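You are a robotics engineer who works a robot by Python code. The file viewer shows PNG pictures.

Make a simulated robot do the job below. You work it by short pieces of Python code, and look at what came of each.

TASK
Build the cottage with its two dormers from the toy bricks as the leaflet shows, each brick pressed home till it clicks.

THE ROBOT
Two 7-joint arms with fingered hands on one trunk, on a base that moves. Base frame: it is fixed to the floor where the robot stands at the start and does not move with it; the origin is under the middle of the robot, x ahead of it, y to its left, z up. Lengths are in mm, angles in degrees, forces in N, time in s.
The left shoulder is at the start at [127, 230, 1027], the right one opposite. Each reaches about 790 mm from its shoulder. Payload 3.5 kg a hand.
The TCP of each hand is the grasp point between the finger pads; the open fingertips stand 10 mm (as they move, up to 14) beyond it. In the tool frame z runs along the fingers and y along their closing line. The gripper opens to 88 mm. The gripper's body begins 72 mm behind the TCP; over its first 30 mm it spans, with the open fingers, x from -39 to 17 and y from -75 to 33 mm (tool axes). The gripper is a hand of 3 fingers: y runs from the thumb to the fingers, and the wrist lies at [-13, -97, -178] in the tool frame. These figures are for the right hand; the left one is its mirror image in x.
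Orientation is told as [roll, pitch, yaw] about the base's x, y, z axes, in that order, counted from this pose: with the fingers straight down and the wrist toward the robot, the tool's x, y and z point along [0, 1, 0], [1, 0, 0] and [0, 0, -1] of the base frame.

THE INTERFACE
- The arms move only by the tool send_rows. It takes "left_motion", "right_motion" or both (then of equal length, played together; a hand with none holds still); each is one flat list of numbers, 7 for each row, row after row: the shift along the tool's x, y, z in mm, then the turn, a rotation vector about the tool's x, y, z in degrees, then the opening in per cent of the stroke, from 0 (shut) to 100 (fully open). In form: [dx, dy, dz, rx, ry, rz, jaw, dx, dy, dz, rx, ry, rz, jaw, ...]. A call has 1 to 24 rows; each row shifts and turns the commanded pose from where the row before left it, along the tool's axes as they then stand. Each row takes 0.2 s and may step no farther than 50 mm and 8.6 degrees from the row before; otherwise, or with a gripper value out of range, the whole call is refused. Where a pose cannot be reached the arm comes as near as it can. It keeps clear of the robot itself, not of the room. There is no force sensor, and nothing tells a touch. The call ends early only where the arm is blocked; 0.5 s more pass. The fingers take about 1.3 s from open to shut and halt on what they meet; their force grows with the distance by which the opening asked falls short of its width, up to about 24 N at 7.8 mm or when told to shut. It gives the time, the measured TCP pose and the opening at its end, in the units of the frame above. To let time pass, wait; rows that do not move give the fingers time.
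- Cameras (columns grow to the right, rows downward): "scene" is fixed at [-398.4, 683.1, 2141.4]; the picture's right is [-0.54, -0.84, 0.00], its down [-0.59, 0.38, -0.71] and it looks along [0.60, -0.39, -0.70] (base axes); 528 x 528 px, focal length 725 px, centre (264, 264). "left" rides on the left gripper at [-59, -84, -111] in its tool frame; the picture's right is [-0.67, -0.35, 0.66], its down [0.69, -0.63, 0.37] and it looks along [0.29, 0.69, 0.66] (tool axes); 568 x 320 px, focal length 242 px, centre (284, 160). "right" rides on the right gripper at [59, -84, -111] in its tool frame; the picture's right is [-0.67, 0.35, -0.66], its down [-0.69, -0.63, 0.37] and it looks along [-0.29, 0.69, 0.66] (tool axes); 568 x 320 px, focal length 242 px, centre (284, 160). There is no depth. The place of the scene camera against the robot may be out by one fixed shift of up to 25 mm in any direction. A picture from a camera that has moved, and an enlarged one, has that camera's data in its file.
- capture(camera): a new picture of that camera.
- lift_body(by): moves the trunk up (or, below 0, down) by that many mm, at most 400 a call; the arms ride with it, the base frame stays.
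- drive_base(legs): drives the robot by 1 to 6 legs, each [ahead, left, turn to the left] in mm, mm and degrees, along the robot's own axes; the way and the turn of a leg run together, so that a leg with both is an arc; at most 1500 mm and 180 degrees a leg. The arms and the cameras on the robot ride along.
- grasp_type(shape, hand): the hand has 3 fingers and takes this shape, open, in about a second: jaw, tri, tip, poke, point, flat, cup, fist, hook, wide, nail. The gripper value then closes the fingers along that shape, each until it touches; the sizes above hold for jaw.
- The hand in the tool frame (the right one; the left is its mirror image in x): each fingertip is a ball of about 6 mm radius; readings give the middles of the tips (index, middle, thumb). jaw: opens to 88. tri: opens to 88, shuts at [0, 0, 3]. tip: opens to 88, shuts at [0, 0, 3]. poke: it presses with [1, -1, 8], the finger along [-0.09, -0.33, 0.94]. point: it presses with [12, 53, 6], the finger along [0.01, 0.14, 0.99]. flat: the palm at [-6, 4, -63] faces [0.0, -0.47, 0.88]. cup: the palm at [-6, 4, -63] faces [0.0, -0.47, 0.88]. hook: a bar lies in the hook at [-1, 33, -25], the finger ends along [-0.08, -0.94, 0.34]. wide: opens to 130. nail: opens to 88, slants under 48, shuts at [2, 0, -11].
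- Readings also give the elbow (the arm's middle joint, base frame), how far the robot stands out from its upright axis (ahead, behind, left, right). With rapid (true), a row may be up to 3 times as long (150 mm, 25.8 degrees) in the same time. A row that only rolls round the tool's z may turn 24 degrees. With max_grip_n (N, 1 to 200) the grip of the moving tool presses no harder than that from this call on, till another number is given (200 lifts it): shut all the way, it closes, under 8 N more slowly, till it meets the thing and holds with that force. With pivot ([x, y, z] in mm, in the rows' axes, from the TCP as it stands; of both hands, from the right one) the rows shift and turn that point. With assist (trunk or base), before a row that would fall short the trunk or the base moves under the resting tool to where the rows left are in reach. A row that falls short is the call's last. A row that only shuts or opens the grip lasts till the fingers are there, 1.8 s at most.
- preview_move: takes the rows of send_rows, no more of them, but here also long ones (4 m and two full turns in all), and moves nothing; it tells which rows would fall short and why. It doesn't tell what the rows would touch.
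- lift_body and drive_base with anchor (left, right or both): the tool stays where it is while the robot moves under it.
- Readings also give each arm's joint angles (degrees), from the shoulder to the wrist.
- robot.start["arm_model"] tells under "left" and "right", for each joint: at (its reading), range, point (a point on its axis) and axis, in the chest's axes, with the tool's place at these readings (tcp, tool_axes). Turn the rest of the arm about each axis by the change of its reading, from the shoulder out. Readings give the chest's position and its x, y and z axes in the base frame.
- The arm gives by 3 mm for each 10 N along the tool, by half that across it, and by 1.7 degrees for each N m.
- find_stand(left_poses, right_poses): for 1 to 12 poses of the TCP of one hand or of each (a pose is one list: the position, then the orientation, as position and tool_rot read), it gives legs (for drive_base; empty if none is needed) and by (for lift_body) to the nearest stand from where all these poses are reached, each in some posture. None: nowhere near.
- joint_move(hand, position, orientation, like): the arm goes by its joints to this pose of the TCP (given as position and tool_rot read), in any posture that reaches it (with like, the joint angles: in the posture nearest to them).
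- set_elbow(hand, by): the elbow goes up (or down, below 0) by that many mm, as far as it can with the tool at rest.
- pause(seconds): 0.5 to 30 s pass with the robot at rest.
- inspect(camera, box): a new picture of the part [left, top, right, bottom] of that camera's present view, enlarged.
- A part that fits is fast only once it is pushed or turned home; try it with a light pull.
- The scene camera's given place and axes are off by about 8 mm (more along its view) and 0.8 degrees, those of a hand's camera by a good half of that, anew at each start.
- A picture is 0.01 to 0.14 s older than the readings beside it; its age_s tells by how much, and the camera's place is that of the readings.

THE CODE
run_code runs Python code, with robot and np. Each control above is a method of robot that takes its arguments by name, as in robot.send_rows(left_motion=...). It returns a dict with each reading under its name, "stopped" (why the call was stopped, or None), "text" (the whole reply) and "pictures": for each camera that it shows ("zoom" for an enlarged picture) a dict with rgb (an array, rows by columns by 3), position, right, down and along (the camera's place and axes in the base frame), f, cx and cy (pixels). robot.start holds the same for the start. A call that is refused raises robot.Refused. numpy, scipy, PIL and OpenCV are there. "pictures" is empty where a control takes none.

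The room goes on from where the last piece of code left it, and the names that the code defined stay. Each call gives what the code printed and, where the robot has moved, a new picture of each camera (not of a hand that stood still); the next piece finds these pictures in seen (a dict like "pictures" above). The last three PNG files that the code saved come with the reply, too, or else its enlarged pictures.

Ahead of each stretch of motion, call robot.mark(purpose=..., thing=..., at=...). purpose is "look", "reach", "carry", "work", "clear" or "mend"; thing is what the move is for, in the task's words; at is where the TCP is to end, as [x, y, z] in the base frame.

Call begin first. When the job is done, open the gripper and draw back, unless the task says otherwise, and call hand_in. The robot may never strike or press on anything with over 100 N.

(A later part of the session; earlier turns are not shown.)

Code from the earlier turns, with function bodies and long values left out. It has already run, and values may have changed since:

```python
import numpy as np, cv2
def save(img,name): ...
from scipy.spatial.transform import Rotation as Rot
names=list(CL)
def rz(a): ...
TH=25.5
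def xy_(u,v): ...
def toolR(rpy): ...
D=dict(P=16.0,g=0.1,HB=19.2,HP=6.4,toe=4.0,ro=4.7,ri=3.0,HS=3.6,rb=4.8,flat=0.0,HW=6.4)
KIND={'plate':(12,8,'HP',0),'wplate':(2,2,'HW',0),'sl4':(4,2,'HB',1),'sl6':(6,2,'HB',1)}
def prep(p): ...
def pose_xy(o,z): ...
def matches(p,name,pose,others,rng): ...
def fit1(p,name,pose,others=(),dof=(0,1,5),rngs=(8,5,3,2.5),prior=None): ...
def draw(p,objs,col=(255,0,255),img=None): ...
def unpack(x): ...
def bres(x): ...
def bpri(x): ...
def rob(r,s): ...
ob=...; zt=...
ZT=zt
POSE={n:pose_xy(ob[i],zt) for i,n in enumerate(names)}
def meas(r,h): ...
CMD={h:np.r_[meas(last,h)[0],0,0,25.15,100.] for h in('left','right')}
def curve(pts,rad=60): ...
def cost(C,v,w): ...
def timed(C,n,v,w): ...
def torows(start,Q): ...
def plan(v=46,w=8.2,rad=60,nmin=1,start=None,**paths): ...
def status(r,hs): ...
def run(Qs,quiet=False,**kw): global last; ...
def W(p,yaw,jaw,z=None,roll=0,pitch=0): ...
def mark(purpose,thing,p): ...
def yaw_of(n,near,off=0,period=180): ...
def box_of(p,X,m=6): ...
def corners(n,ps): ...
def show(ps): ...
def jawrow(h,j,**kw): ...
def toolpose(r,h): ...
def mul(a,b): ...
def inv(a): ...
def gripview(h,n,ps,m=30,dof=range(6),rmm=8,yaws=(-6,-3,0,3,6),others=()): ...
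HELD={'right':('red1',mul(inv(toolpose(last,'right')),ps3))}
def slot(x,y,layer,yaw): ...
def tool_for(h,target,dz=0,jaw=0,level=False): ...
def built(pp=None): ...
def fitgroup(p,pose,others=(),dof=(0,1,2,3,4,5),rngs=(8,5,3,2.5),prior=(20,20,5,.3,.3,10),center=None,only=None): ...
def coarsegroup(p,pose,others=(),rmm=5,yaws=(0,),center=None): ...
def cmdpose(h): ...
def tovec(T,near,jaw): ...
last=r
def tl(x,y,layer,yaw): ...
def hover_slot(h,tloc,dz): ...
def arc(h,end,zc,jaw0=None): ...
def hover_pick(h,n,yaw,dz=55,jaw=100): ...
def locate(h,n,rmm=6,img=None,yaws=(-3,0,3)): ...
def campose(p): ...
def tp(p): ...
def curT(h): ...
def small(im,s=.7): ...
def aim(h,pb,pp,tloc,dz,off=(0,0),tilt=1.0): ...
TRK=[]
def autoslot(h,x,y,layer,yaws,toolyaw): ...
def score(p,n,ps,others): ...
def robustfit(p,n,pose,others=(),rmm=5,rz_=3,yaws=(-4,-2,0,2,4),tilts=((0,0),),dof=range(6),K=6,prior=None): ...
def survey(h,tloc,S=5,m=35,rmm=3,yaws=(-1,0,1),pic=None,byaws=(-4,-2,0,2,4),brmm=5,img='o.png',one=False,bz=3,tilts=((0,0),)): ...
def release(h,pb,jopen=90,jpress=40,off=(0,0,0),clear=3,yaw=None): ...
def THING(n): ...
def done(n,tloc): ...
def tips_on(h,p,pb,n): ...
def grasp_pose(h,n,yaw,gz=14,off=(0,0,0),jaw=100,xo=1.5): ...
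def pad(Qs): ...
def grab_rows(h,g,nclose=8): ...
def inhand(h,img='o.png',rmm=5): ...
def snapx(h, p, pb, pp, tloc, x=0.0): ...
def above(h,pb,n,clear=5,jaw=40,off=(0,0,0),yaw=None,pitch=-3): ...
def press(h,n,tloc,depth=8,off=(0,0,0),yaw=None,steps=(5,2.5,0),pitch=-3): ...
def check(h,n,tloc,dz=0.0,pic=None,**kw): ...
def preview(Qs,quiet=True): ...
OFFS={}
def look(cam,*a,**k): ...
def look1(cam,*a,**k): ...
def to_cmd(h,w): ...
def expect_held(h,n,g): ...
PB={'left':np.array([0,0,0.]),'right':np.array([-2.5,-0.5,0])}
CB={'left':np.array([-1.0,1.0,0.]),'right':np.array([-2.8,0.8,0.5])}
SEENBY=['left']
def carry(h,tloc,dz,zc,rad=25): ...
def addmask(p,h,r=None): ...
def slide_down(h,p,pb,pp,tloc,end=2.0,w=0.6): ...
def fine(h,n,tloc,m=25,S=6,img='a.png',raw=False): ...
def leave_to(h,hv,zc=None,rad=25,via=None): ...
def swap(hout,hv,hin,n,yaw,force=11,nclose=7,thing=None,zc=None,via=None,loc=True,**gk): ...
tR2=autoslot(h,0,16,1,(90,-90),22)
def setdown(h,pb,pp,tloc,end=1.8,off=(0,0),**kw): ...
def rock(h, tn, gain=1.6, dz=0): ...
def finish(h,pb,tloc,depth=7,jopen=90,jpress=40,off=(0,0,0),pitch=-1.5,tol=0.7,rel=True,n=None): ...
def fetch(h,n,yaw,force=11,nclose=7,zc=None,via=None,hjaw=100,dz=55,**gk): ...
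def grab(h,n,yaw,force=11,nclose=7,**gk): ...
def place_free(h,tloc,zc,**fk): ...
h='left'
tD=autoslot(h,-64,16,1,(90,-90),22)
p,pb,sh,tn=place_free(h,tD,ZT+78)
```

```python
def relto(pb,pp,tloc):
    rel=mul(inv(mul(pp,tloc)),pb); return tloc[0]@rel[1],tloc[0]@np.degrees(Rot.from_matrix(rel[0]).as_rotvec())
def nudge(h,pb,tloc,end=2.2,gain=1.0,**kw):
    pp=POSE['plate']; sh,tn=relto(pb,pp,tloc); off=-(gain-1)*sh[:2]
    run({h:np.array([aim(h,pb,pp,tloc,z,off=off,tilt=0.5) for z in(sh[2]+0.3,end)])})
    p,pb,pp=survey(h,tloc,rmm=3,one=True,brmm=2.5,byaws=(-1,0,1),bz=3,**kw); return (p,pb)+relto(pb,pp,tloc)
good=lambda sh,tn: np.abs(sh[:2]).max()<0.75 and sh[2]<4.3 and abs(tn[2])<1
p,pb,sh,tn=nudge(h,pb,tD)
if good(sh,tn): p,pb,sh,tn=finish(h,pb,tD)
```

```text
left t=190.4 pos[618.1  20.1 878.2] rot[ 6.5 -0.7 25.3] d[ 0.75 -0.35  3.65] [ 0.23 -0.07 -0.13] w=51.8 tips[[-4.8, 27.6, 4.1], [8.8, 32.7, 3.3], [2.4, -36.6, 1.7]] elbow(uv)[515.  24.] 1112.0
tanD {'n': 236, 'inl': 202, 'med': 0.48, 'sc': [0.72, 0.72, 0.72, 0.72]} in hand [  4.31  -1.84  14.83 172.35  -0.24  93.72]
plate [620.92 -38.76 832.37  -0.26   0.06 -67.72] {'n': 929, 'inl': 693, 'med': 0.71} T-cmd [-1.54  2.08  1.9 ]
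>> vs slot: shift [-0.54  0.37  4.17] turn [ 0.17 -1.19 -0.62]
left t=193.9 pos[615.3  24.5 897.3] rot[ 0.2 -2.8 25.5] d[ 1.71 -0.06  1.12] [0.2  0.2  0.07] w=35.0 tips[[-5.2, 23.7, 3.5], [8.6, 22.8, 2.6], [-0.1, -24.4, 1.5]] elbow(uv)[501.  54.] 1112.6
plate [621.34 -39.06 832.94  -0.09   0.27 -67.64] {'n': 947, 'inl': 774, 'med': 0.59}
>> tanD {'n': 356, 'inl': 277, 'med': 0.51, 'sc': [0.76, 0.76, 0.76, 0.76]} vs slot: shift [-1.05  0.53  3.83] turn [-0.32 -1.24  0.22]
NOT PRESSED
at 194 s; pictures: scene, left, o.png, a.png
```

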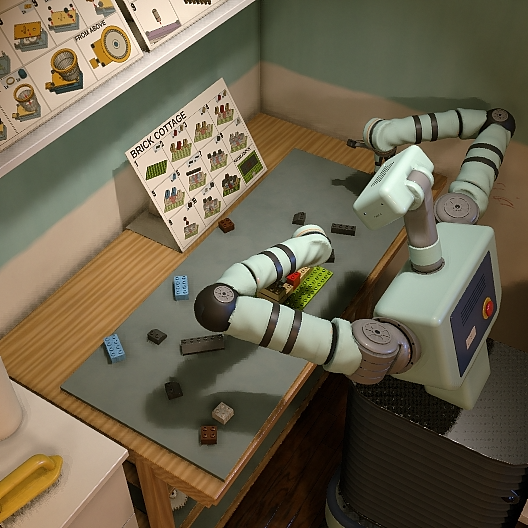

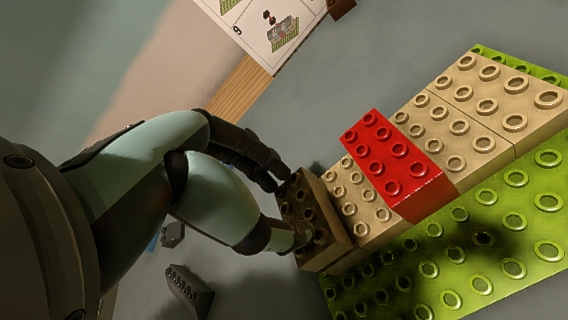

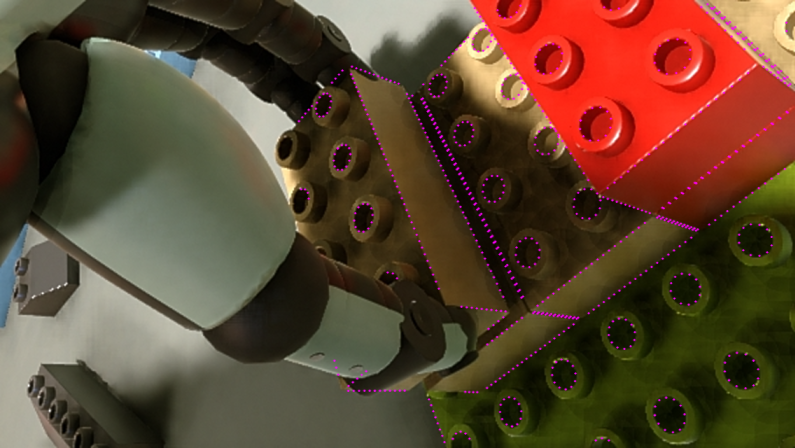

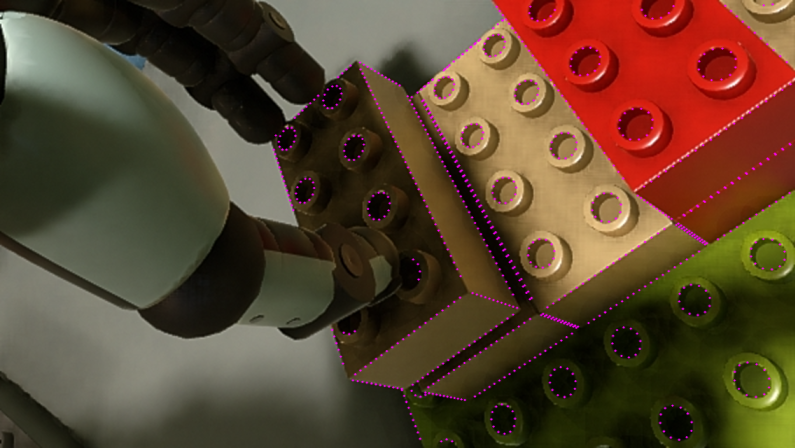

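```python
def ease(h,n,pb,tloc,off=(0,0,0),over=1.3,pitch=-1.5,load=2.0):
    sx=1 if h=='right' else -1; yw=CMD[h][5]; seat=mul(POSE['plate'],tloc)
    top=pb[1]+pb[0]@(np.array(off,float)+[0,0,D[KIND[n][2]]]); d=seat[1]-pb[1]; d[2]=0
    e=to_cmd(h,W(top+[0,0,TOUCH[h]]+toolR([0,0,yw])@[sx*1.0,0,0],yw,CMD[h][6],pitch=pitch))
    a=e.copy(); a[2]-=load/2; b=a.copy(); b[:3]+=d*over; b[2]-=load/2
    run({h:np.array([e+[0,0,1.5,0,0,0,0],a,b])})
TOUCH={'left':13.8,'right':12.3}
ease(h,'tanD',pb,tD)
p,pb,sh,tn=check(h,'tanD',tD,dz=3,img='a.png'); tips_on(h,p,pb,'tanD')
```

```text
left t=194.8 pos[612.9  24.8 895.1] rot[ 0.1 -1.3 25.4] d[-0.22  1.22  1.72] [ 0.1   0.2  -0.03] w=35.2 tips[[-5.2, 23.7, 3.5], [8.6, 22.8, 2.6], [0.1, -24.6, 2.0]] elbow(uv)[503.  51.] 1108.9
plate [622.01 -38.95 831.98  -0.     0.27 -67.63] {'n': 959, 'inl': 745, 'med': 0.65}
>> tanD {'n': 346, 'inl': 289, 'med': 0.37, 'sc': [0.78, 0.78, 0.78, 0.78]} vs slot: shift [ 0.06 -0.12  3.44] turn [ 0.28  0.45 -0.04]
tips in brick frame (z over its top): [[24.3, -3.7, 9.9], [22.7, 10.0, 10.6], [-24.2, -1.0, 10.5]] T-cmd [-0.5   2.46 -0.38]
at 195 s; pictures: scene, a.png
```

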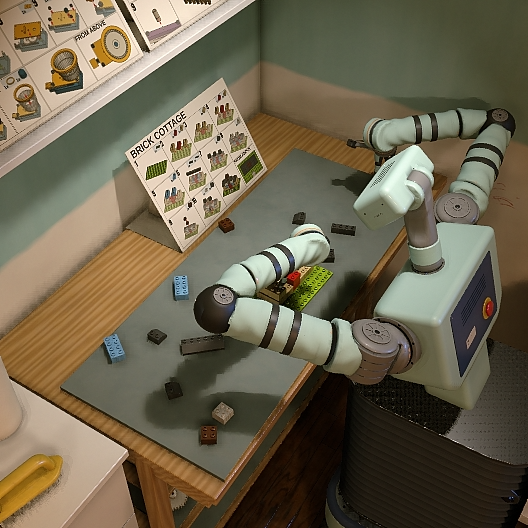

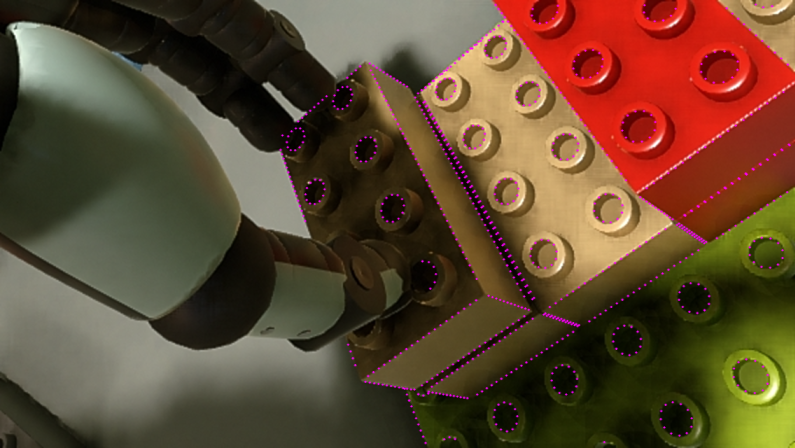

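```python
def pressmore(h,n,tloc,by=11.5,rk=True):
    q0=CMD[h].copy(); k=max(1,int(np.ceil(by/4))); run({h:np.array([q0-[0,0,by*(i+1)/k,0,0,0,0] for i in range(k)])})
    p,pb,sh,tn=check(h,n,tloc,img='a.png'); tips_on(h,p,pb,n)
    if rk and np.hypot(tn[0],tn[1])>1.5 and sh[2]>0.4:
        rock(h,tn); p,pb,sh,tn=check(h,n,tloc,img='a.png'); tips_on(h,p,pb,n)
    return p,pb,sh,tn
p,pb,sh,tn=pressmore(h,'tanD',tD,12.5)
```

```text
left t=195.9 pos[611.5  24.8 891. ] rot[-0.3 -1.3 25.4] d[-1.62  1.22 10.12] [-0.3   0.2  -0.03] w=35.8 tips[[-5.2, 23.7, 3.5], [9.4, 24.2, 3.0], [-0.6, -23.9, 2.7]] elbow(uv)[507.  56.] 1104.5
plate [621.89 -38.57 832.55  -0.14   0.3  -67.58] {'n': 937, 'inl': 751, 'med': 0.6}
>> tanD {'n': 344, 'inl': 291, 'med': 0.39, 'sc': [0.78, 0.78, 0.78, 0.78]} vs slot: shift [-0.12  0.21  0.66] turn [ 1.53 -0.11 -0.28]
tips in brick frame (z over its top): [[23.9, -3.9, 9.4], [23.6, 10.7, 9.8], [-23.8, -2.0, 10.3]] T-cmd [-1.24  2.76  9.85]
left t=196.7 pos[616.2  25.6 891. ] rot[ 0.   0.2 25.5] d[ 3.08  2.02 10.12] [-0.31 -0.73  0.06] w=34.8 tips[[-5.2, 23.7, 3.5], [8.1, 23.1, 3.2], [-0.6, -23.9, 2.7]] elbow(uv)[506.  54.] 1104.0
plate [621.92 -39.44 832.83  -0.15   0.28 -67.59] {'n': 914, 'inl': 746, 'med': 0.59}
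>> tanD {'n': 339, 'inl': 275, 'med': 0.44, 'sc': [0.72, 0.72, 0.72, 0.72]} vs slot: shift [-0.22  0.25 -0.35] turn [-0.2  -0.01 -0.3 ]
tips in brick frame (z over its top): [[24.3, -4.3, 9.6], [22.9, 9.0, 9.9], [-23.5, -2.4, 10.4]] T-cmd [0.17 2.14 9.3 ]
at 197 s; pictures: scene, left, a.png
```

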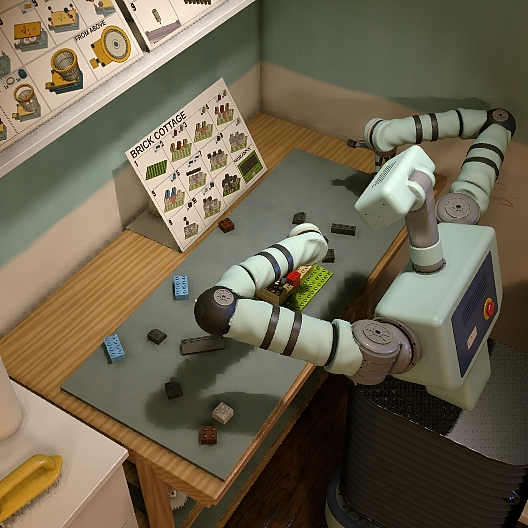

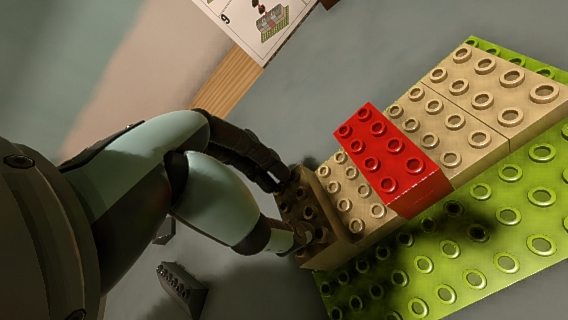

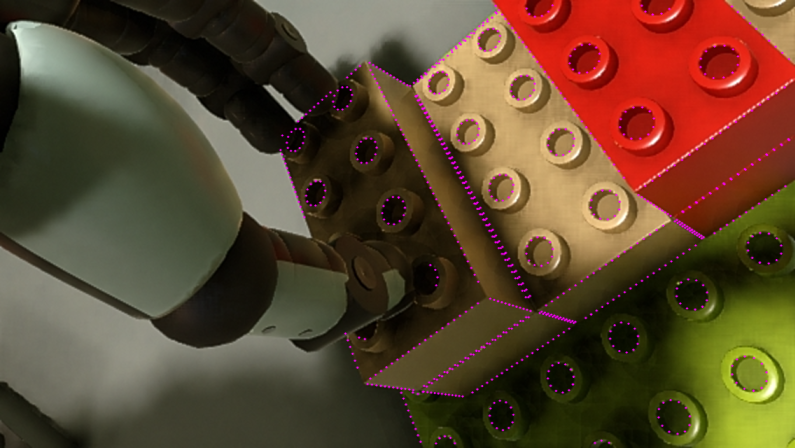

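```python
done('tanD',tD)
MAP={n:pose_xy(ob[i],zt) for i,n in enumerate(names)}
TYP={'left':np.array([-.8,1.2,0.]),'right':np.array([-2.,1.,.3])}; PITCH={'left':0,'right':-3.5}
def grasp_pose(h,n,yaw,gz=13.5,off=(0,0,0),jaw=100,xo=1.5,mix=0.45):
    sx=1 if h=='right' else -1
    c1=POSE[n][1]+OFFS[h]; c2=MAP[n][1]-TYP[h]; c_=c1 if np.linalg.norm(c1-c2)>7 else (1-mix)*c1+mix*c2
    return W(c_+POSE[n][0]@np.array(off,float)+toolR([0,0,yaw])@[sx*xo,0,0]+[0,0,gz],yaw,jaw)
def carry(h,tloc,dz,zc,rad=25,via=None,**kw):
    if SEENBY[0]!=h: POSE['plate']=(POSE['plate'][0],POSE['plate'][1]+PB[h]-PB[SEENBY[0]]); SEENBY[0]=h
    pp=POSE['plate']; POSE['plate']=(rz(show(pp)[5]),np.r_[pp[1][:2],ZT])
    hv=tool_for(h,mul(POSE['plate'],tloc),dz=dz,level=True); hv[:3]-=CB[h]
    pts=arc(h,hv,zc)
    if via is not None:
        b=(pts[0]+pts[1])/2; b[:2]=xy_(*via[:2])
        if len(via)>2: b[5]=via[2]
        pts=[pts[0]]+list(curve([pts[0],b,pts[1]],400)[1:-1])+pts[1:]
    Qs=plan(**{h:pts},rad=rad); r=preview(Qs)
    if 'every row is in reach' not in r['text']: save(np.zeros((8,8,3),np.uint8),'a.png'); raise RuntimeError('reach')
    mark('carry',THING(HELD[h][0]),hv); run(Qs)
    return survey(h,tloc,rmm=5,one=True,**kw)
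PB={'left':np.array([0,0,0.]),'right':np.array([-3.3,-0.7,0])}; CB={'left':np.array([-1.0,1.2,0.]),'right':np.array([-2.0,1.1,0.])}
swap('left',hover_pick('left','blue1',yaw_of('blue1',-26)),'right','tanB',-60,nclose=9)
```

```text
tanB was [ 803.1  -470.48  832.68    0.      0.    -60.45] seen [ 802.51 -469.86  832.44    0.      0.    -60.49] {'n': 422, 'inl': 382, 'med': 0.31}
13 rows: every row is in reach
left t=199.5 pos[759.1 193.7 901.6] rot[  0.    0.  -25.7] d[ 1.85  0.68 -0.08] [0. 0. 0.] w=83.3 tips[[-5.4, 50.3, 1.9], [9.5, 50.0, 3.7], [-0.5, -49.9, 0.5]] elbow(uv)[496. 105.] 1007.5
right t=199.5 pos[ 805.7 -469.7  846.3] rot[ -0.1   0.1 -60.6] d[-1.36 -0.15 -0.58] [-0.1   0.1  -0.11] w=60.8 tips[[4.4, 32.0, 2.5], [-9.1, 33.2, 2.8], [-1.0, -39.6, 2.8]] elbow(uv)[ 265. -826.] 1093.8
tanB {'n': 260, 'inl': 225, 'med': 0.44, 'sc': [0.64, 0.64, 0.64, 0.6]} in hand [  -1.8    -2.81   11.67 -179.73    0.22   89.68]
at 200 s; pictures: scene, right, left, a.png
```

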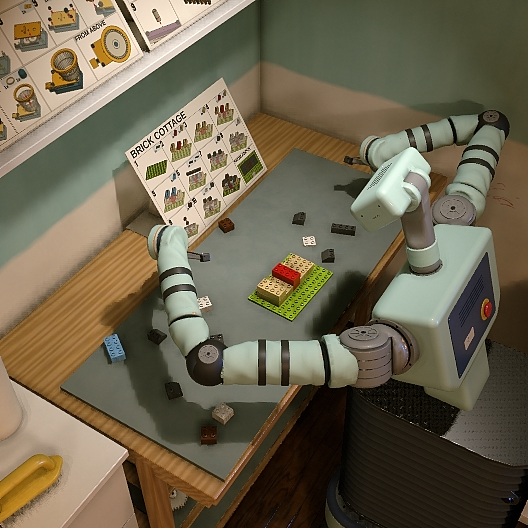

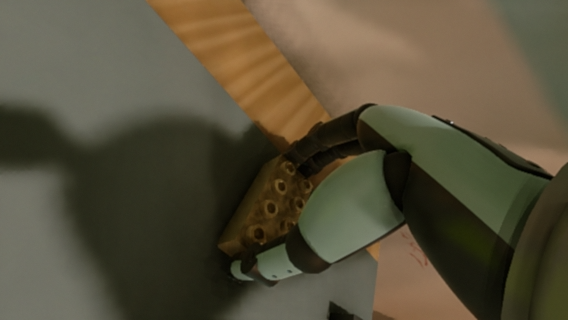

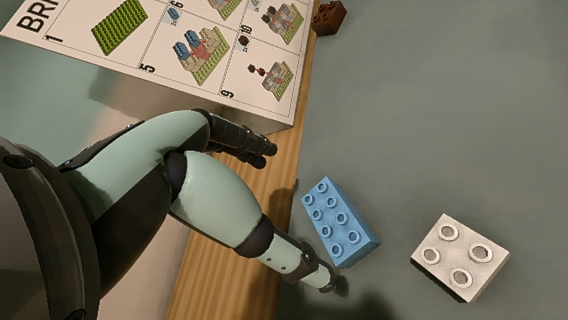

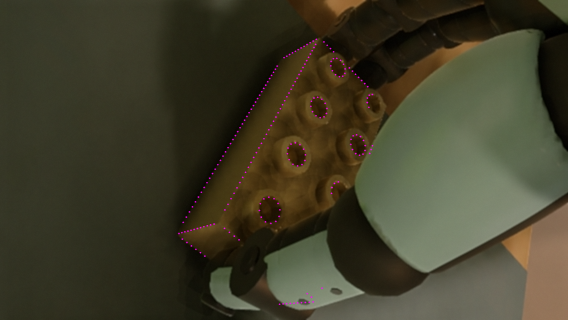

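```python
def sep(h):
    t=np.array(last[h+'_fingertips']); return t[:2,1].mean()-t[2,1]
def firm(h,width,tries=3):
    global last
    for i in range(tries):
        if sep(h)<=width+4.5: break
        last=robot.pause(seconds=0.5); print('sep',round(sep(h),1),last[h+'_fingertips'])
h='right'; firm(h,63.6)
```

```text
sep 72.2 [[4.4, 32.0, 2.5], [-9.1, 33.2, 2.8], [-1.0, -39.6, 2.8]]
sep 72.2 [[4.4, 32.0, 2.5], [-9.1, 33.2, 2.8], [-1.0, -39.6, 2.8]]
sep 72.2 [[4.4, 32.0, 2.5], [-9.1, 33.2, 2.8], [-1.0, -39.6, 2.8]]
at 201 s; pictures: scene
```

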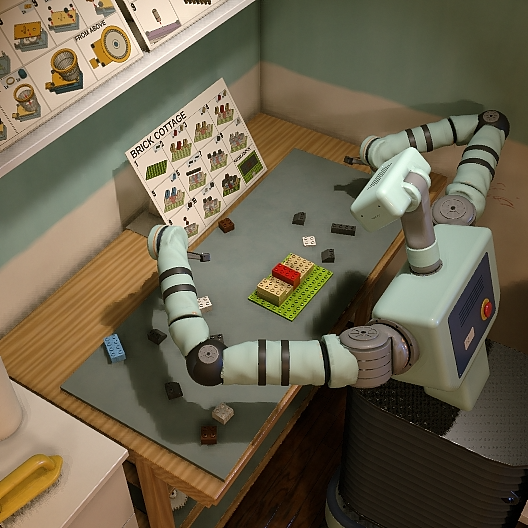

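```python
_run=run
GRIP=[None]
def run(Qs,quiet=False,**kw):
    if GRIP[0] is not None and 'max_grip_n' not in kw: kw['max_grip_n']=GRIP[0]; GRIP[0]=None
    return _run(Qs,quiet=quiet,**kw)
tB=autoslot(h,64,16,1,(90,-90),22); GRIP[0]=14
p,pb,pp=carry(h,tB,12,ZT+75,via=(660,-600),tilts=((0,0),(4,0),(-4,0)))
```

```text
14 rows: every row is in reach
right t=204.2 pos[662.1 -91.6 883.2] rot[ 0.2 -0.2 22. ] d[ 0.36 -0.02  1.21] [ 0.2  -0.2  -0.09] w=59.9 tips[[4.4, 32.0, 2.5], [-9.1, 33.2, 2.8], [0.5, -38.3, 3.3]] elbow(uv)[ 502. -655.] 1105.9
tanB {'n': 263, 'inl': 207, 'med': 0.67, 'sc': [0.58, 0.58, 0.58, 0.58]} in hand [  -1.91   -2.34   11.85 -179.1     0.58   89.07]
plate [618.78 -40.66 832.34  -0.09  -0.1  -67.7 ] {'n': 887, 'inl': 685, 'med': 0.62} T-cmd [-2.77 -0.05 -0.23]
>> vs slot: shift [ 0.34 -0.56 11.85] turn [0.65 1.2  0.79]
at 204 s; pictures: scene, right, o.png
```

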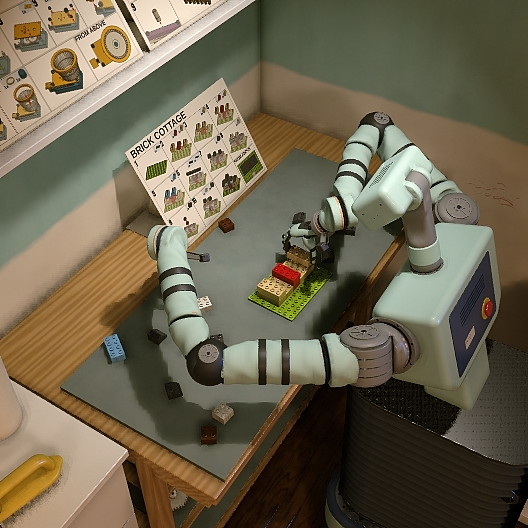

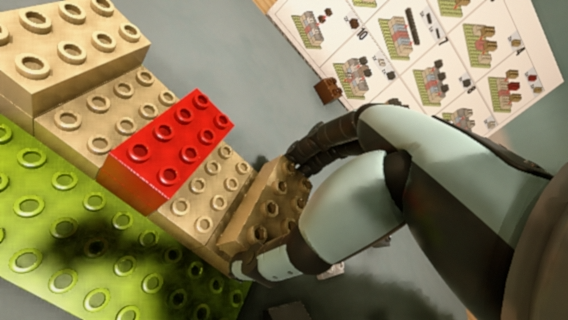

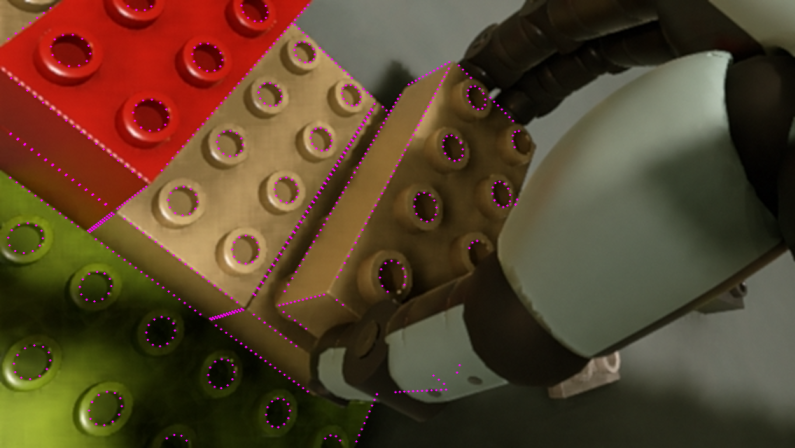

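```python
def still(cam):
    a=robot.capture(camera=cam)['pictures'][cam]['position']; b=robot.capture(camera=cam)['pictures'][cam]['position']; return np.allclose(a,b)
_lk1=look1
def look1(cam,objs,m=15,S=5,extra=None):
    return look(cam,objs,S=5,m=m+8,extra=extra) if still(cam) else _lk1(cam,objs,m=m,S=S,extra=extra)
def finish(h,pb,tloc,depth=7,jopen=90,jpress=40,off=(0,0,0),pitch=None,tol=0.7,rel=True,n=None,clear=4):
    pitch=PITCH[h] if pitch is None else pitch
    if rel:
        n=HELD.pop(h)[0]; o1=CMD[h].copy(); o1[6]=jopen
        up=above(h,pb,n,clear=clear,jaw=jopen,off=off,pitch=pitch); s_=up.copy(); s_[6]=jpress
        mark('work',THING(n),up-[0,0,12,0,0,0,0]); m=o1.copy(); m[2]=(o1[2]+2*up[2])/3; m[3:6]=(o1[3:6]+up[3:6])/2
        run({h:np.array([o1,m,up,s_])},quiet=True)
    p,pb,sh,tn=check(h,n,tloc,dz=3,img='a.png')
    if tol<=np.abs(sh[:2]).max()<2 and abs(tn[2])<1.5 and sh[2]<4.6:
        ease(h,n,pb,tloc,off=off,pitch=pitch); p,pb,sh,tn=check(h,n,tloc,dz=3,img='a.png')
    if np.abs(sh[:2]).max()<tol and abs(tn[2])<1.5 and sh[2]<4.5:
        press(h,n,tloc,depth,off=off,pitch=pitch); p,pb,sh,tn=check(h,n,tloc,img='a.png'); tips_on(h,p,pb,n)
        if np.hypot(tn[0],tn[1])>1.2 and sh[2]>0.3:
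            rock(h,tn); p,pb,sh,tn=check(h,n,tloc,img='a.png'); tips_on(h,p,pb,n)
    else: print('NOT PRESSED')
    return p,pb,sh,tn
p,pb,pp=survey(h,tB,one=True,brmm=2,byaws=(-1,0,1),img=None)
p,pb,pp,sh,tn=setdown(h,pb,pp,tB,img='a.png')
if good(sh,tn): p,pb,sh,tn=finish(h,pb,tB)
```

```text
tanB {'n': 268, 'inl': 232, 'med': 0.45, 'sc': [0.7, 0.7, 0.7, 0.7]} in hand [ -1.81  -3.19  10.99 179.99   0.04  89.67]
plate [618.79 -40.69 832.33  -0.11   0.   -67.59] {'n': 614, 'inl': 533, 'med': 0.56} T-cmd [-2.77 -0.05 -0.23]
>> vs slot: shift [ 0.17 -1.56 12.83] turn [0.13 0.19 0.07]
right t=205.0 pos[662.6 -88.3 874.6] rot[-0.1  0.3 22.1] d[-0.5   2.51  3.65] [0.05 0.2  0.08] w=59.9 tips[[4.4, 32.0, 2.5], [-9.3, 33.1, 2.6], [-1.5, -37.6, 2.7]] elbow(uv)[ 506. -654.] 1098.2
tanB {'n': 277, 'inl': 242, 'med': 0.43, 'sc': [0.73, 0.72, 0.72, 0.72]} in hand [ -2.04  -2.61  10.93 179.93   0.    89.67]
plate [618.99 -40.31 833.34  -0.16  -0.06 -67.52] {'n': 570, 'inl': 476, 'med': 0.54} T-cmd [-2.04  0.83  3.31]
>> vs slot: shift [0.07 1.1  4.36] turn [-0.21 -0.12  0.04]
at 205 s; pictures: scene, right, a.png
```

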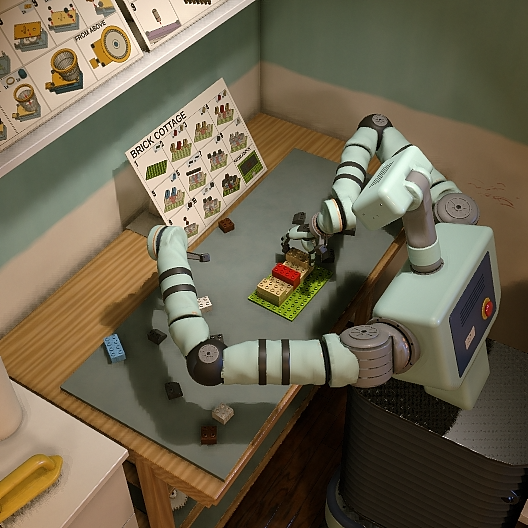

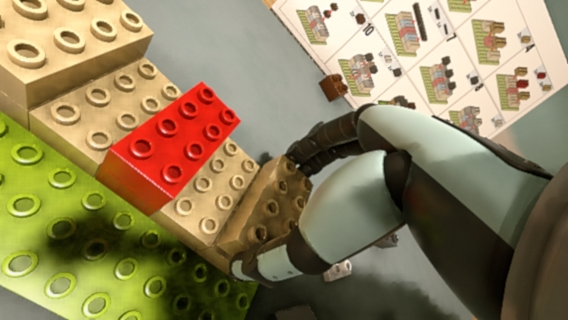

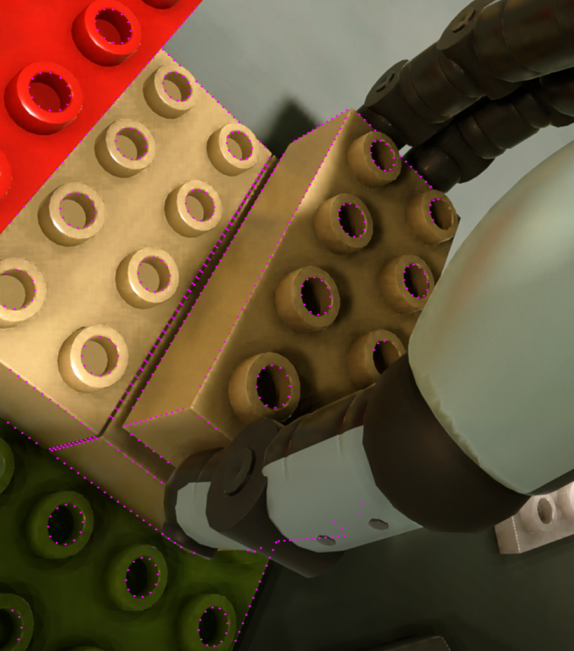

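```python
def nudge(h,pb,tloc,up=2.0,down=1.5,gain=1.0,**kw):
    pp=POSE['plate']; sh,tn=relto(pb,pp,tloc); off=-(gain-1)*sh[:2]
    run({h:np.array([aim(h,pb,pp,tloc,z,off=off,tilt=0.5) for z in(sh[2]+up,sh[2]+up-down)])})
    p,pb,pp=survey(h,tloc,rmm=3,one=True,brmm=2.5,byaws=(-1,0,1),bz=3,img='a.png',**kw); return (p,pb)+relto(pb,pp,tloc)
p,pb,sh,tn=nudge(h,pb,tB,up=1.5,down=1.5)
if good(sh,tn): p,pb,sh,tn=finish(h,pb,tB)
```

```text
right t=205.6 pos[661.6 -89.3 873.1] rot[-0.1  0.3 22.1] d[-0.45  1.89  2.14] [-0.01  0.3   0.12] w=59.7 tips[[4.0, 32.0, 3.0], [-9.3, 33.1, 2.6], [-1.5, -37.6, 2.7]] elbow(uv)[ 506. -654.] 1098.2
tanB {'n': 283, 'inl': 235, 'med': 0.44, 'sc': [0.71, 0.71, 0.71, 0.71]} in hand [ -2.07  -2.7   10.6  179.5    0.13  89.67]
plate [619.44 -39.72 833.02  -0.06   0.09 -67.31] {'n': 554, 'inl': 462, 'med': 0.55} T-cmd [-1.87  1.52  2.  ]
>> vs slot: shift [-0.2  -0.49  3.83] turn [-0.07 -0.54 -0.1 ]
plate [619.58 -40.31 832.46  -0.11   0.03 -67.45] {'n': 590, 'inl': 509, 'med': 0.55}
>> tanB {'n': 339, 'inl': 286, 'med': 0.35, 'sc': [0.77, 0.77, 0.77, 0.77]} vs slot: shift [-0.06 -0.11  3.36] turn [-0.2  -0.28 -0.12]
right t=210.7 pos[659.  -90.9 892.2] rot[ 0.3 -3.4 21.6] d[-2.24  2.5  12.9 ] [ 0.3   0.1  -0.38] w=36.9 tips[[5.1, 24.1, 2.8], [-9.3, 23.8, 3.2], [0.1, -23.7, 2.2]] elbow(uv)[ 501. -651.] 1113.9
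plate [619.01 -40.44 832.82  -0.14  -0.02 -67.5 ] {'n': 590, 'inl': 499, 'med': 0.52}
>> tanB {'n': 313, 'inl': 257, 'med': 0.43, 'sc': [0.65, 0.65, 0.65, 0.65]} vs slot: shift [0.03 0.13 1.32] turn [ 2.49 -0.09  0.07]
tips in brick frame (z over its top): [[23.9, 5.8, 10.2], [23.4, -8.6, 9.7], [-24.0, 1.6, 10.2]] T-cmd [-4.66  0.46 11.8 ]
right t=211.6 pos[659.8 -91.1 890.9] rot[ 0.7  0.3 21.8] d[-1.44  2.3  11.6 ] [ 0.59 -0.18 -0.17] w=34.7 tips[[5.4, 23.2, 3.6], [-8.9, 23.1, 3.3], [0.1, -24.1, 3.0]] elbow(uv)[ 501. -658.] 1106.3
plate [619.6  -40.55 832.88   0.04   0.   -67.48] {'n': 644, 'inl': 547, 'med': 0.52}
>> tanB {'n': 309, 'inl': 258, 'med': 0.47, 'sc': [0.68, 0.68, 0.68, 0.68]} vs slot: shift [-0.    0.04 -0.13] turn [-0.49  0.06 -0.07]
tips in brick frame (z over its top): [[23.1, 7.2, 9.5], [22.9, -7.1, 9.6], [-24.2, 2.4, 9.9]] T-cmd [-2.99  1.71 10.76]
at 212 s; pictures: scene, right, a.png
```

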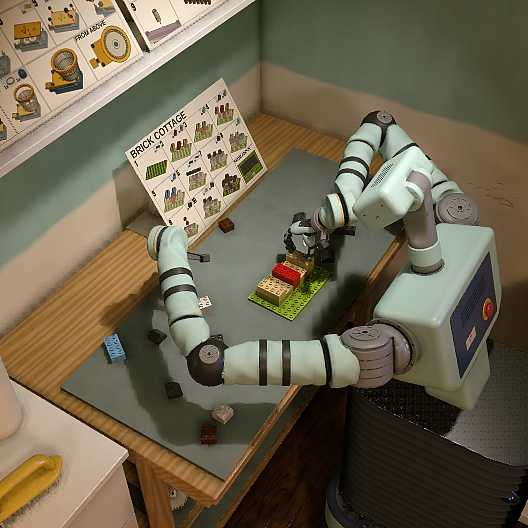

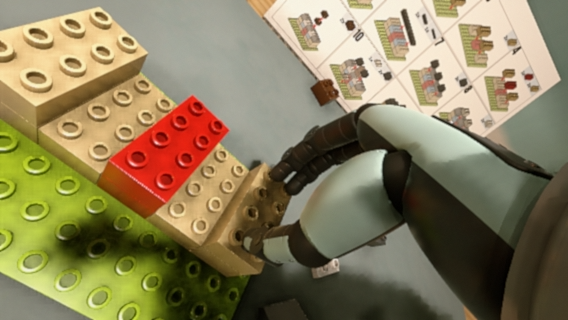

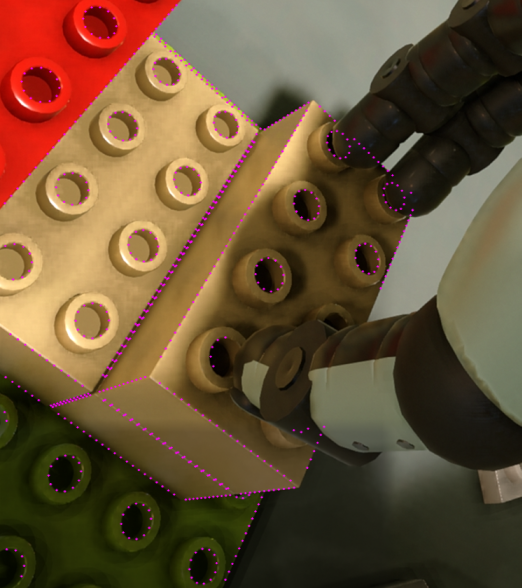

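```python
done('tanB',tB); PITCH={'left':0,'right':-0.5}
wait=W(xy_(620,-630),-35+TH,62,ZT+95)
swap('right',wait,'left','blue1',-26,nclose=8,gz=12,force=12)
```

```text
blue1 was [757.25 193.02 832.68   0.     0.   -25.7 ] seen [756.8  191.74 832.1    0.     0.   -25.79] {'n': 458, 'inl': 436, 'med': 0.3}
12 rows: every row is in reach
right t=214.3 pos[ 830.7 -301.   926.8] rot[-0.1  0.2 -9.5] d[-0.12  0.71 -0.88] [-0.1  0.2  0. ] w=54.0 tips[[4.1, 32.8, 2.9], [-8.6, 33.0, 3.0], [-0.7, -33.0, 3.6]] elbow(uv)[ 345. -805.] 1104.3
left t=214.3 pos[758.  191.7 844.9] rot[  0.    0.  -25.7] d[0.51 2.9  0.09] [0.   0.   0.09] w=60.8 tips[[-4.9, 37.4, 3.7], [9.8, 37.3, 3.9], [0.5, -34.0, 2.9]] elbow(uv)[490. 105.] 977.6
blue1 {'n': 287, 'inl': 271, 'med': 0.37, 'sc': [0.86, 0.86, 0.86, 0.86]} in hand [  -0.3     3.73   11.62 -179.72    0.     90.51]
at 214 s; pictures: scene, right, left, a.png
```

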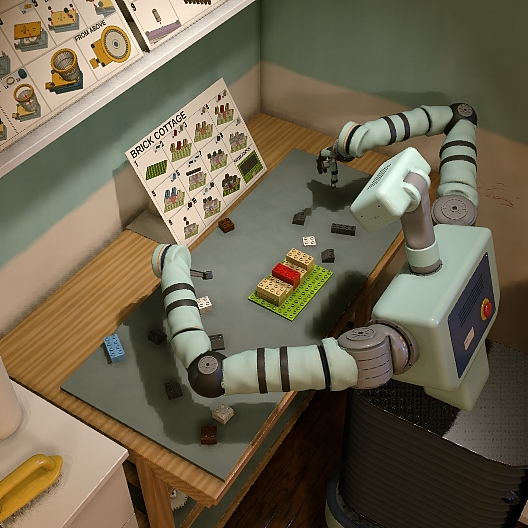

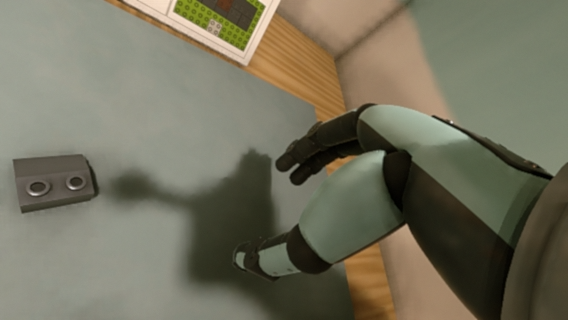

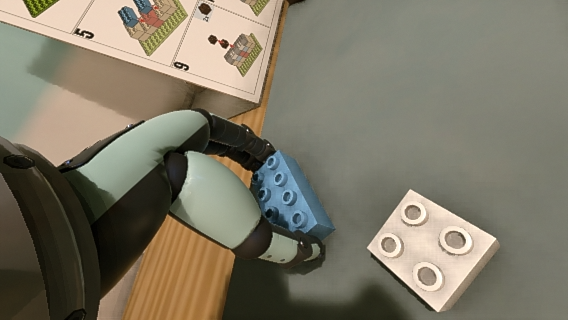

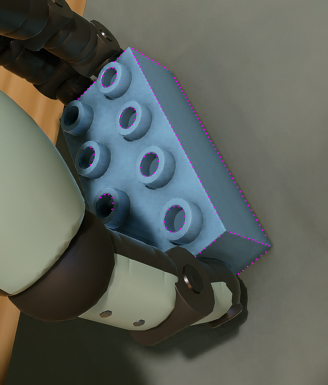

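```python
def lineup(h,pb,pp,tloc,z=20.6,**kw):
    z0=relto(pb,pp,tloc)[0][2]
    run({h:np.array([aim(h,pb,pp,tloc,zz,tilt=0.9) for zz in((z0+z)/2,z)])},quiet=True)
    p,pb,pp=survey(h,tloc,rmm=3,one=True,brmm=2,byaws=(-1,0,1),bz=2,**kw); return (p,pb,pp)+relto(pb,pp,tloc)
def enter(h,pb,pp,tloc,z=15,**kw):
    z0=relto(pb,pp,tloc)[0][2]
    run({h:np.array([aim(h,pb,pp,tloc,zz,tilt=0.3) for zz in(max(z0-0.7,19.8),17.7,z)])},quiet=True)
    p,pb,pp=survey(h,tloc,rmm=3,one=True,brmm=2,byaws=(-1,0,1),bz=4,tilts=((0,0),(3,0),(-3,0)),**kw); return (p,pb,pp)+relto(pb,pp,tloc)
h='left'; tU1=autoslot(h,32,16,1,(90,-90),22)
p,pb,pp=carry(h,tU1,28,ZT+82,img=None)
p,pb,pp,sh,tn=lineup(h,pb,pp,tU1,img=None)
p,pb,pp,sh,tn=enter(h,pb,pp,tU1,img='a.png')
```

```text
9 rows: every row is in reach
left t=216.5 pos[647.8 -64.3 900. ] rot[-0.1 -0.1 23.1] d[0.41 1.37 2.06] [-0.1  -0.1   0.07] w=61.1 tips[[-4.9, 37.4, 3.7], [9.8, 37.3, 3.9], [0.5, -34.0, 2.9]] elbow(uv)[522. -43.] 1134.8
blue1 {'n': 276, 'inl': 256, 'med': 0.39, 'sc': [0.85, 0.85, 0.85, 0.85]} in hand [ -0.63   3.82  11.85 179.2   -0.07  90.23]
plate [623.28 -39.05 831.66   0.07   0.06 -67.58] {'n': 1269, 'inl': 1094, 'med': 0.51} T-cmd [-0.01  2.66 -0.74]
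>> vs slot: shift [-0.13  1.02 28.06] turn [-0.14 -0.85  0.4 ]
blue1 {'n': 274, 'inl': 244, 'med': 0.39, 'sc': [0.8, 0.8, 0.8, 0.8]} in hand [ -0.49   3.76  11.95 179.21  -0.01  90.55]
plate [621.03 -38.41 832.69  -0.11   0.1  -67.59] {'n': 1056, 'inl': 909, 'med': 0.49} T-cmd [-2.33  2.75  0.22]
>> vs slot: shift [ 0.32 -0.5  20.5 ] turn [ 0.08 -0.12 -0.43]
blue1 {'n': 235, 'inl': 206, 'med': 0.41, 'sc': [0.79, 0.79, 0.79, 0.79]} in hand [ -0.16   3.94  12.14 179.39   0.19  90.89]
plate [622.48 -40.01 832.54  -0.05   0.05 -67.47] {'n': 1037, 'inl': 899, 'med': 0.52} T-cmd [0.07 1.14 0.09]
>> vs slot: shift [ 0.11  1.04 14.79] turn [ 0.21  0.09 -0.28]
at 218 s; pictures: scene, left, a.png
```

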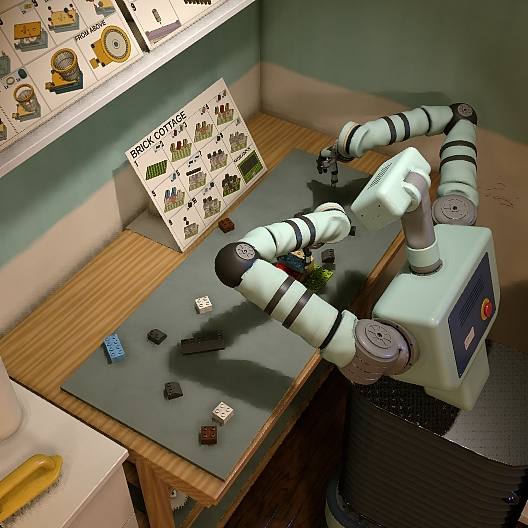

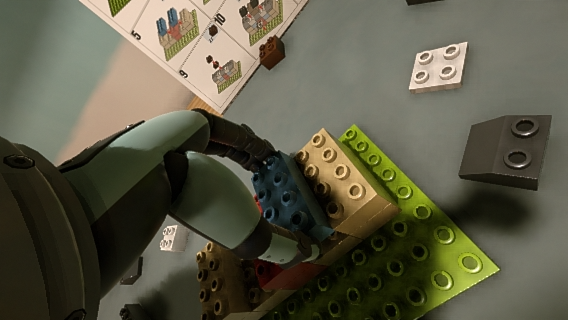

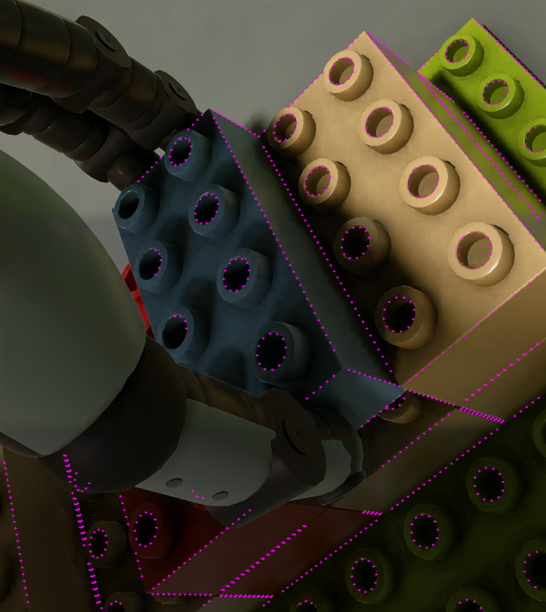

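```python
for k,t in enumerate(TRK[-22:]):
    hh,cm,Tp=t[:3]; Rm=rz(-67.55); print(hh,(Tp[1]-Rm.T@(cm[:3]-np.array([621,-39.5,832.5]))).round(2),'cmd',(Rm.T@(cm[:3]-np.array([621,-39.5,832.5]))).round(1),cm[3:6].round(1))
save(np.zeros((8,8,3),np.uint8),'a.png')
```

```text
right [0.58 0.99 1.62] cmd [61.2 16.7 27.5] [-2.6 -2.3 23.3]
left [-0.48  0.9  -1.56] cmd [-33.2  13.6  48.1] [ 0.   0.  21.1]
left [-1.09  0.42 -0.94] cmd [-30.3  16.5  41.8] [ 0.4 -1.4 21. ]
left [-1.12  1.01 -1.01] cmd [-29.8  16.9  35.4] [ 0.5 -1.3 20.6]
left [-1.35  1.02  0.46] cmd [-29.8  16.4  22.5] [ 0.5 -1.3 20.6]
right [-1.41  4.15 -1.93] cmd [29.1 14.1 47.6] [ 0.   0.  21.1]
right [-1.46  2.75 -0.82] cmd [29.1 12.6 42.7] [-1.6 -0.2 21. ]
right [-1.12  2.92  0.79] cmd [28.8 12.9 36.1] [-1.6 -0.2 20.9]
right [-0.3   2.94 -0.05] cmd [28.6 14.1 32.9] [ 1.8 -0.4 21.3]
right [-0.83  2.06  0.88] cmd [28.6 14.4 21.4] [ 1.  -0.7 21.7]
left [-1.48 -1.27 -0.07] cmd [ 2.5 15.  50.3] [ 0.   0.  20.8]
left [-1.14 -1.63  1.89] cmd [ 2.6 16.9 41. ] [ 0.5 -0.7 21.2]
left [-0.99 -1.6  -1.26] cmd [-57.9  19.7  50.2] [ 0.   0.  23.1]
left [-2.03 -1.75  0.54] cmd [-58.   19.2  44. ] [ 5.7 -0.7 25.4]
left [-1.89 -1.2   2.04] cmd [-56.8  19.5  42.1] [ 6.3 -0.6 25.4]
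right [-1.2   0.01 -0.14] cmd [63.7 17.8 49.5] [ 0.   0.  22.1]
right [-1.28 -0.14 -0.02] cmd [63.7 17.8 49.5] [ 0.   0.  22.1]
right [-1.48  0.45  2.47] cmd [63.5 19.3 38.5] [-0.2  0.1 22. ]
right [-1.71  0.07  1.6 ] cmd [63.4 18.2 38.5] [-0.1 -0.  22. ]
left [-3.   -1.18  0.12] cmd [34.3 14.4 65.4] [ 0.  0. 23.]
left [-2.55 -1.65  0.11] cmd [34.5 13.4 58. ] [ 0.8 -0.1 22.6]
left [-2.09 -0.76  0.09] cmd [34.2 13.9 52.5] [ 0.8 -0.1 23.1]
at 218 s; pictures: a.png
```

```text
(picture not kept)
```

```python
def slide_down(h,p,pb,pp,tloc,end=2.3,gain=0.7,**kw):
    sh,tn=relto(pb,pp,tloc); off=(0,(1-gain)*sh[1]); z0=sh[2]; zs=[z0-4,(z0-4+end)/2,end]
    run({h:np.array([aim(h,pb,pp,tloc,z,off=off,tilt=0.6) for z in zs])},quiet=True)
    p,pb,pp=survey(h,tloc,rmm=3,one=True,brmm=2,byaws=(-1,0,1),bz=3,**kw); return (p,pb,pp)+relto(pb,pp,tloc)
good=lambda sh,tn: np.abs(sh[:2]).max()<1.15 and sh[2]<4.5 and abs(tn[2])<1.2
p,pb,pp,sh,tn=slide_down(h,p,pb,pp,tU1,img=None)
if good(sh,tn): p,pb,sh,tn=finish(h,pb,tU1)
```

```text
blue1 {'n': 221, 'inl': 193, 'med': 0.4, 'sc': [0.76, 0.76, 0.76, 0.76]} in hand [ -0.36   3.96  11.52 179.73  -0.11  90.54]
plate [623.24 -40.45 832.44  -0.04   0.01 -67.73] {'n': 936, 'inl': 808, 'med': 0.52} T-cmd [0.07 0.63 0.76]
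>> vs slot: shift [-0.04 -0.2   3.68] turn [-0.02  0.46  0.1 ]
plate [622.   -39.8  832.8   -0.09   0.12 -67.61] {'n': 1058, 'inl': 915, 'med': 0.52}
>> blue1 {'n': 314, 'inl': 251, 'med': 0.46, 'sc': [0.71, 0.71, 0.71, 0.71]} vs slot: shift [-0.1  -0.07  3.45] turn [-0.1   0.37  0.06]
left t=223.7 pos[650.4 -65.6 891.2] rot[-0.2 -0.1 23.6] d[-0.03  0.79 11.56] [-0.2  -0.1   0.26] w=34.4 tips[[-5.6, 22.7, 4.4], [9.2, 22.4, 2.9], [-0.1, -24.5, 2.5]] elbow(uv)[524. -47.] 1127.4
plate [622.71 -39.96 832.07  -0.02   0.1  -67.72] {'n': 1130, 'inl': 997, 'med': 0.52}
>> blue1 {'n': 269, 'inl': 224, 'med': 0.48, 'sc': [0.74, 0.73, 0.73, 0.73]} vs slot: shift [-0.43  0.26 -0.32] turn [-0.38  0.81  0.12]
tips in brick frame (z over its top): [[22.4, -6.4, 9.3], [21.8, 8.4, 10.5], [-24.9, -1.7, 10.7]] T-cmd [-0.29  1.73  9.77]
at 224 s; pictures: scene, left, a.png
```

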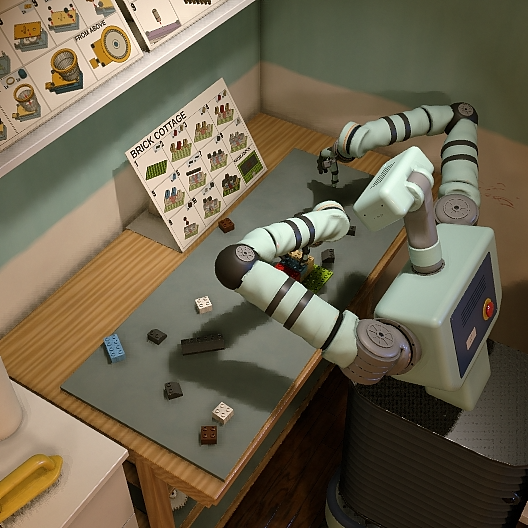

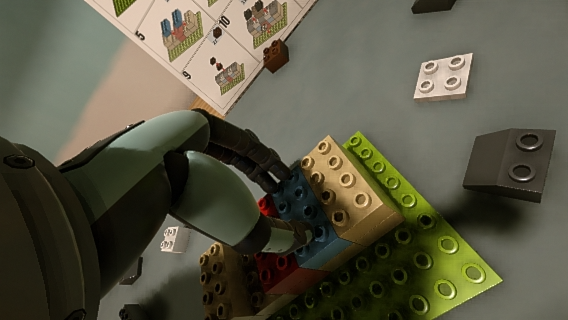

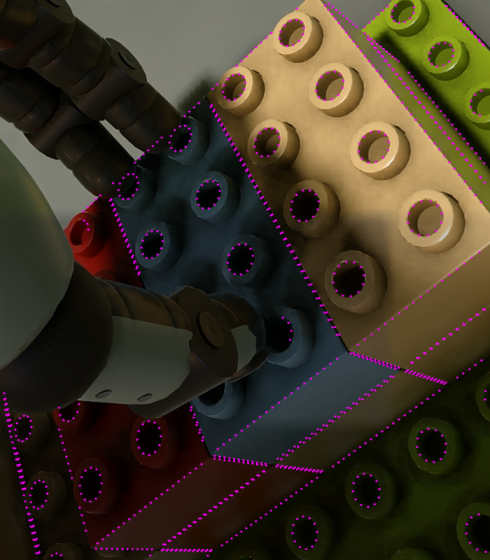

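```python
done('blue1',tU1)
fetch('left','blue2',-8,force=12,nclose=8,gz=12)
```

```text
14 rows: every row is in reach
left t=227.3 pos[673.8 410.8 902.6] rot[-0.1 -0.1 -8. ] d[ 0.48 -0.04  0.92] [-0.1  -0.1   0.21] w=86.3 tips[[-4.8, 48.7, 3.0], [10.1, 50.2, 2.7], [0.0, -49.9, 1.3]] elbow(uv)[423. 172.] 1030.9
blue2 was [673.32 410.84 832.68   0.     0.    -8.21] seen [672.06 410.4  831.93   0.     0.    -8.29] {'n': 459, 'inl': 436, 'med': 0.28}
left t=231.1 pos[673.6 409.4 845. ] rot[-0.3  0.1 -8.5] d[-0.11  1.6   0.39] [-0.3   0.1  -0.21] w=63.7 tips[[-4.6, 38.0, 4.8], [8.8, 36.9, 3.2], [0.0, -34.4, 3.5]] elbow(uv)[423. 176.] 1004.9
blue2 {'n': 282, 'inl': 265, 'med': 0.35, 'sc': [0.85, 0.85, 0.85, 0.85]} in hand [  -0.33    3.83   11.9  -179.52    0.2    88.25]
at 231 s; pictures: scene, left, a.png
```

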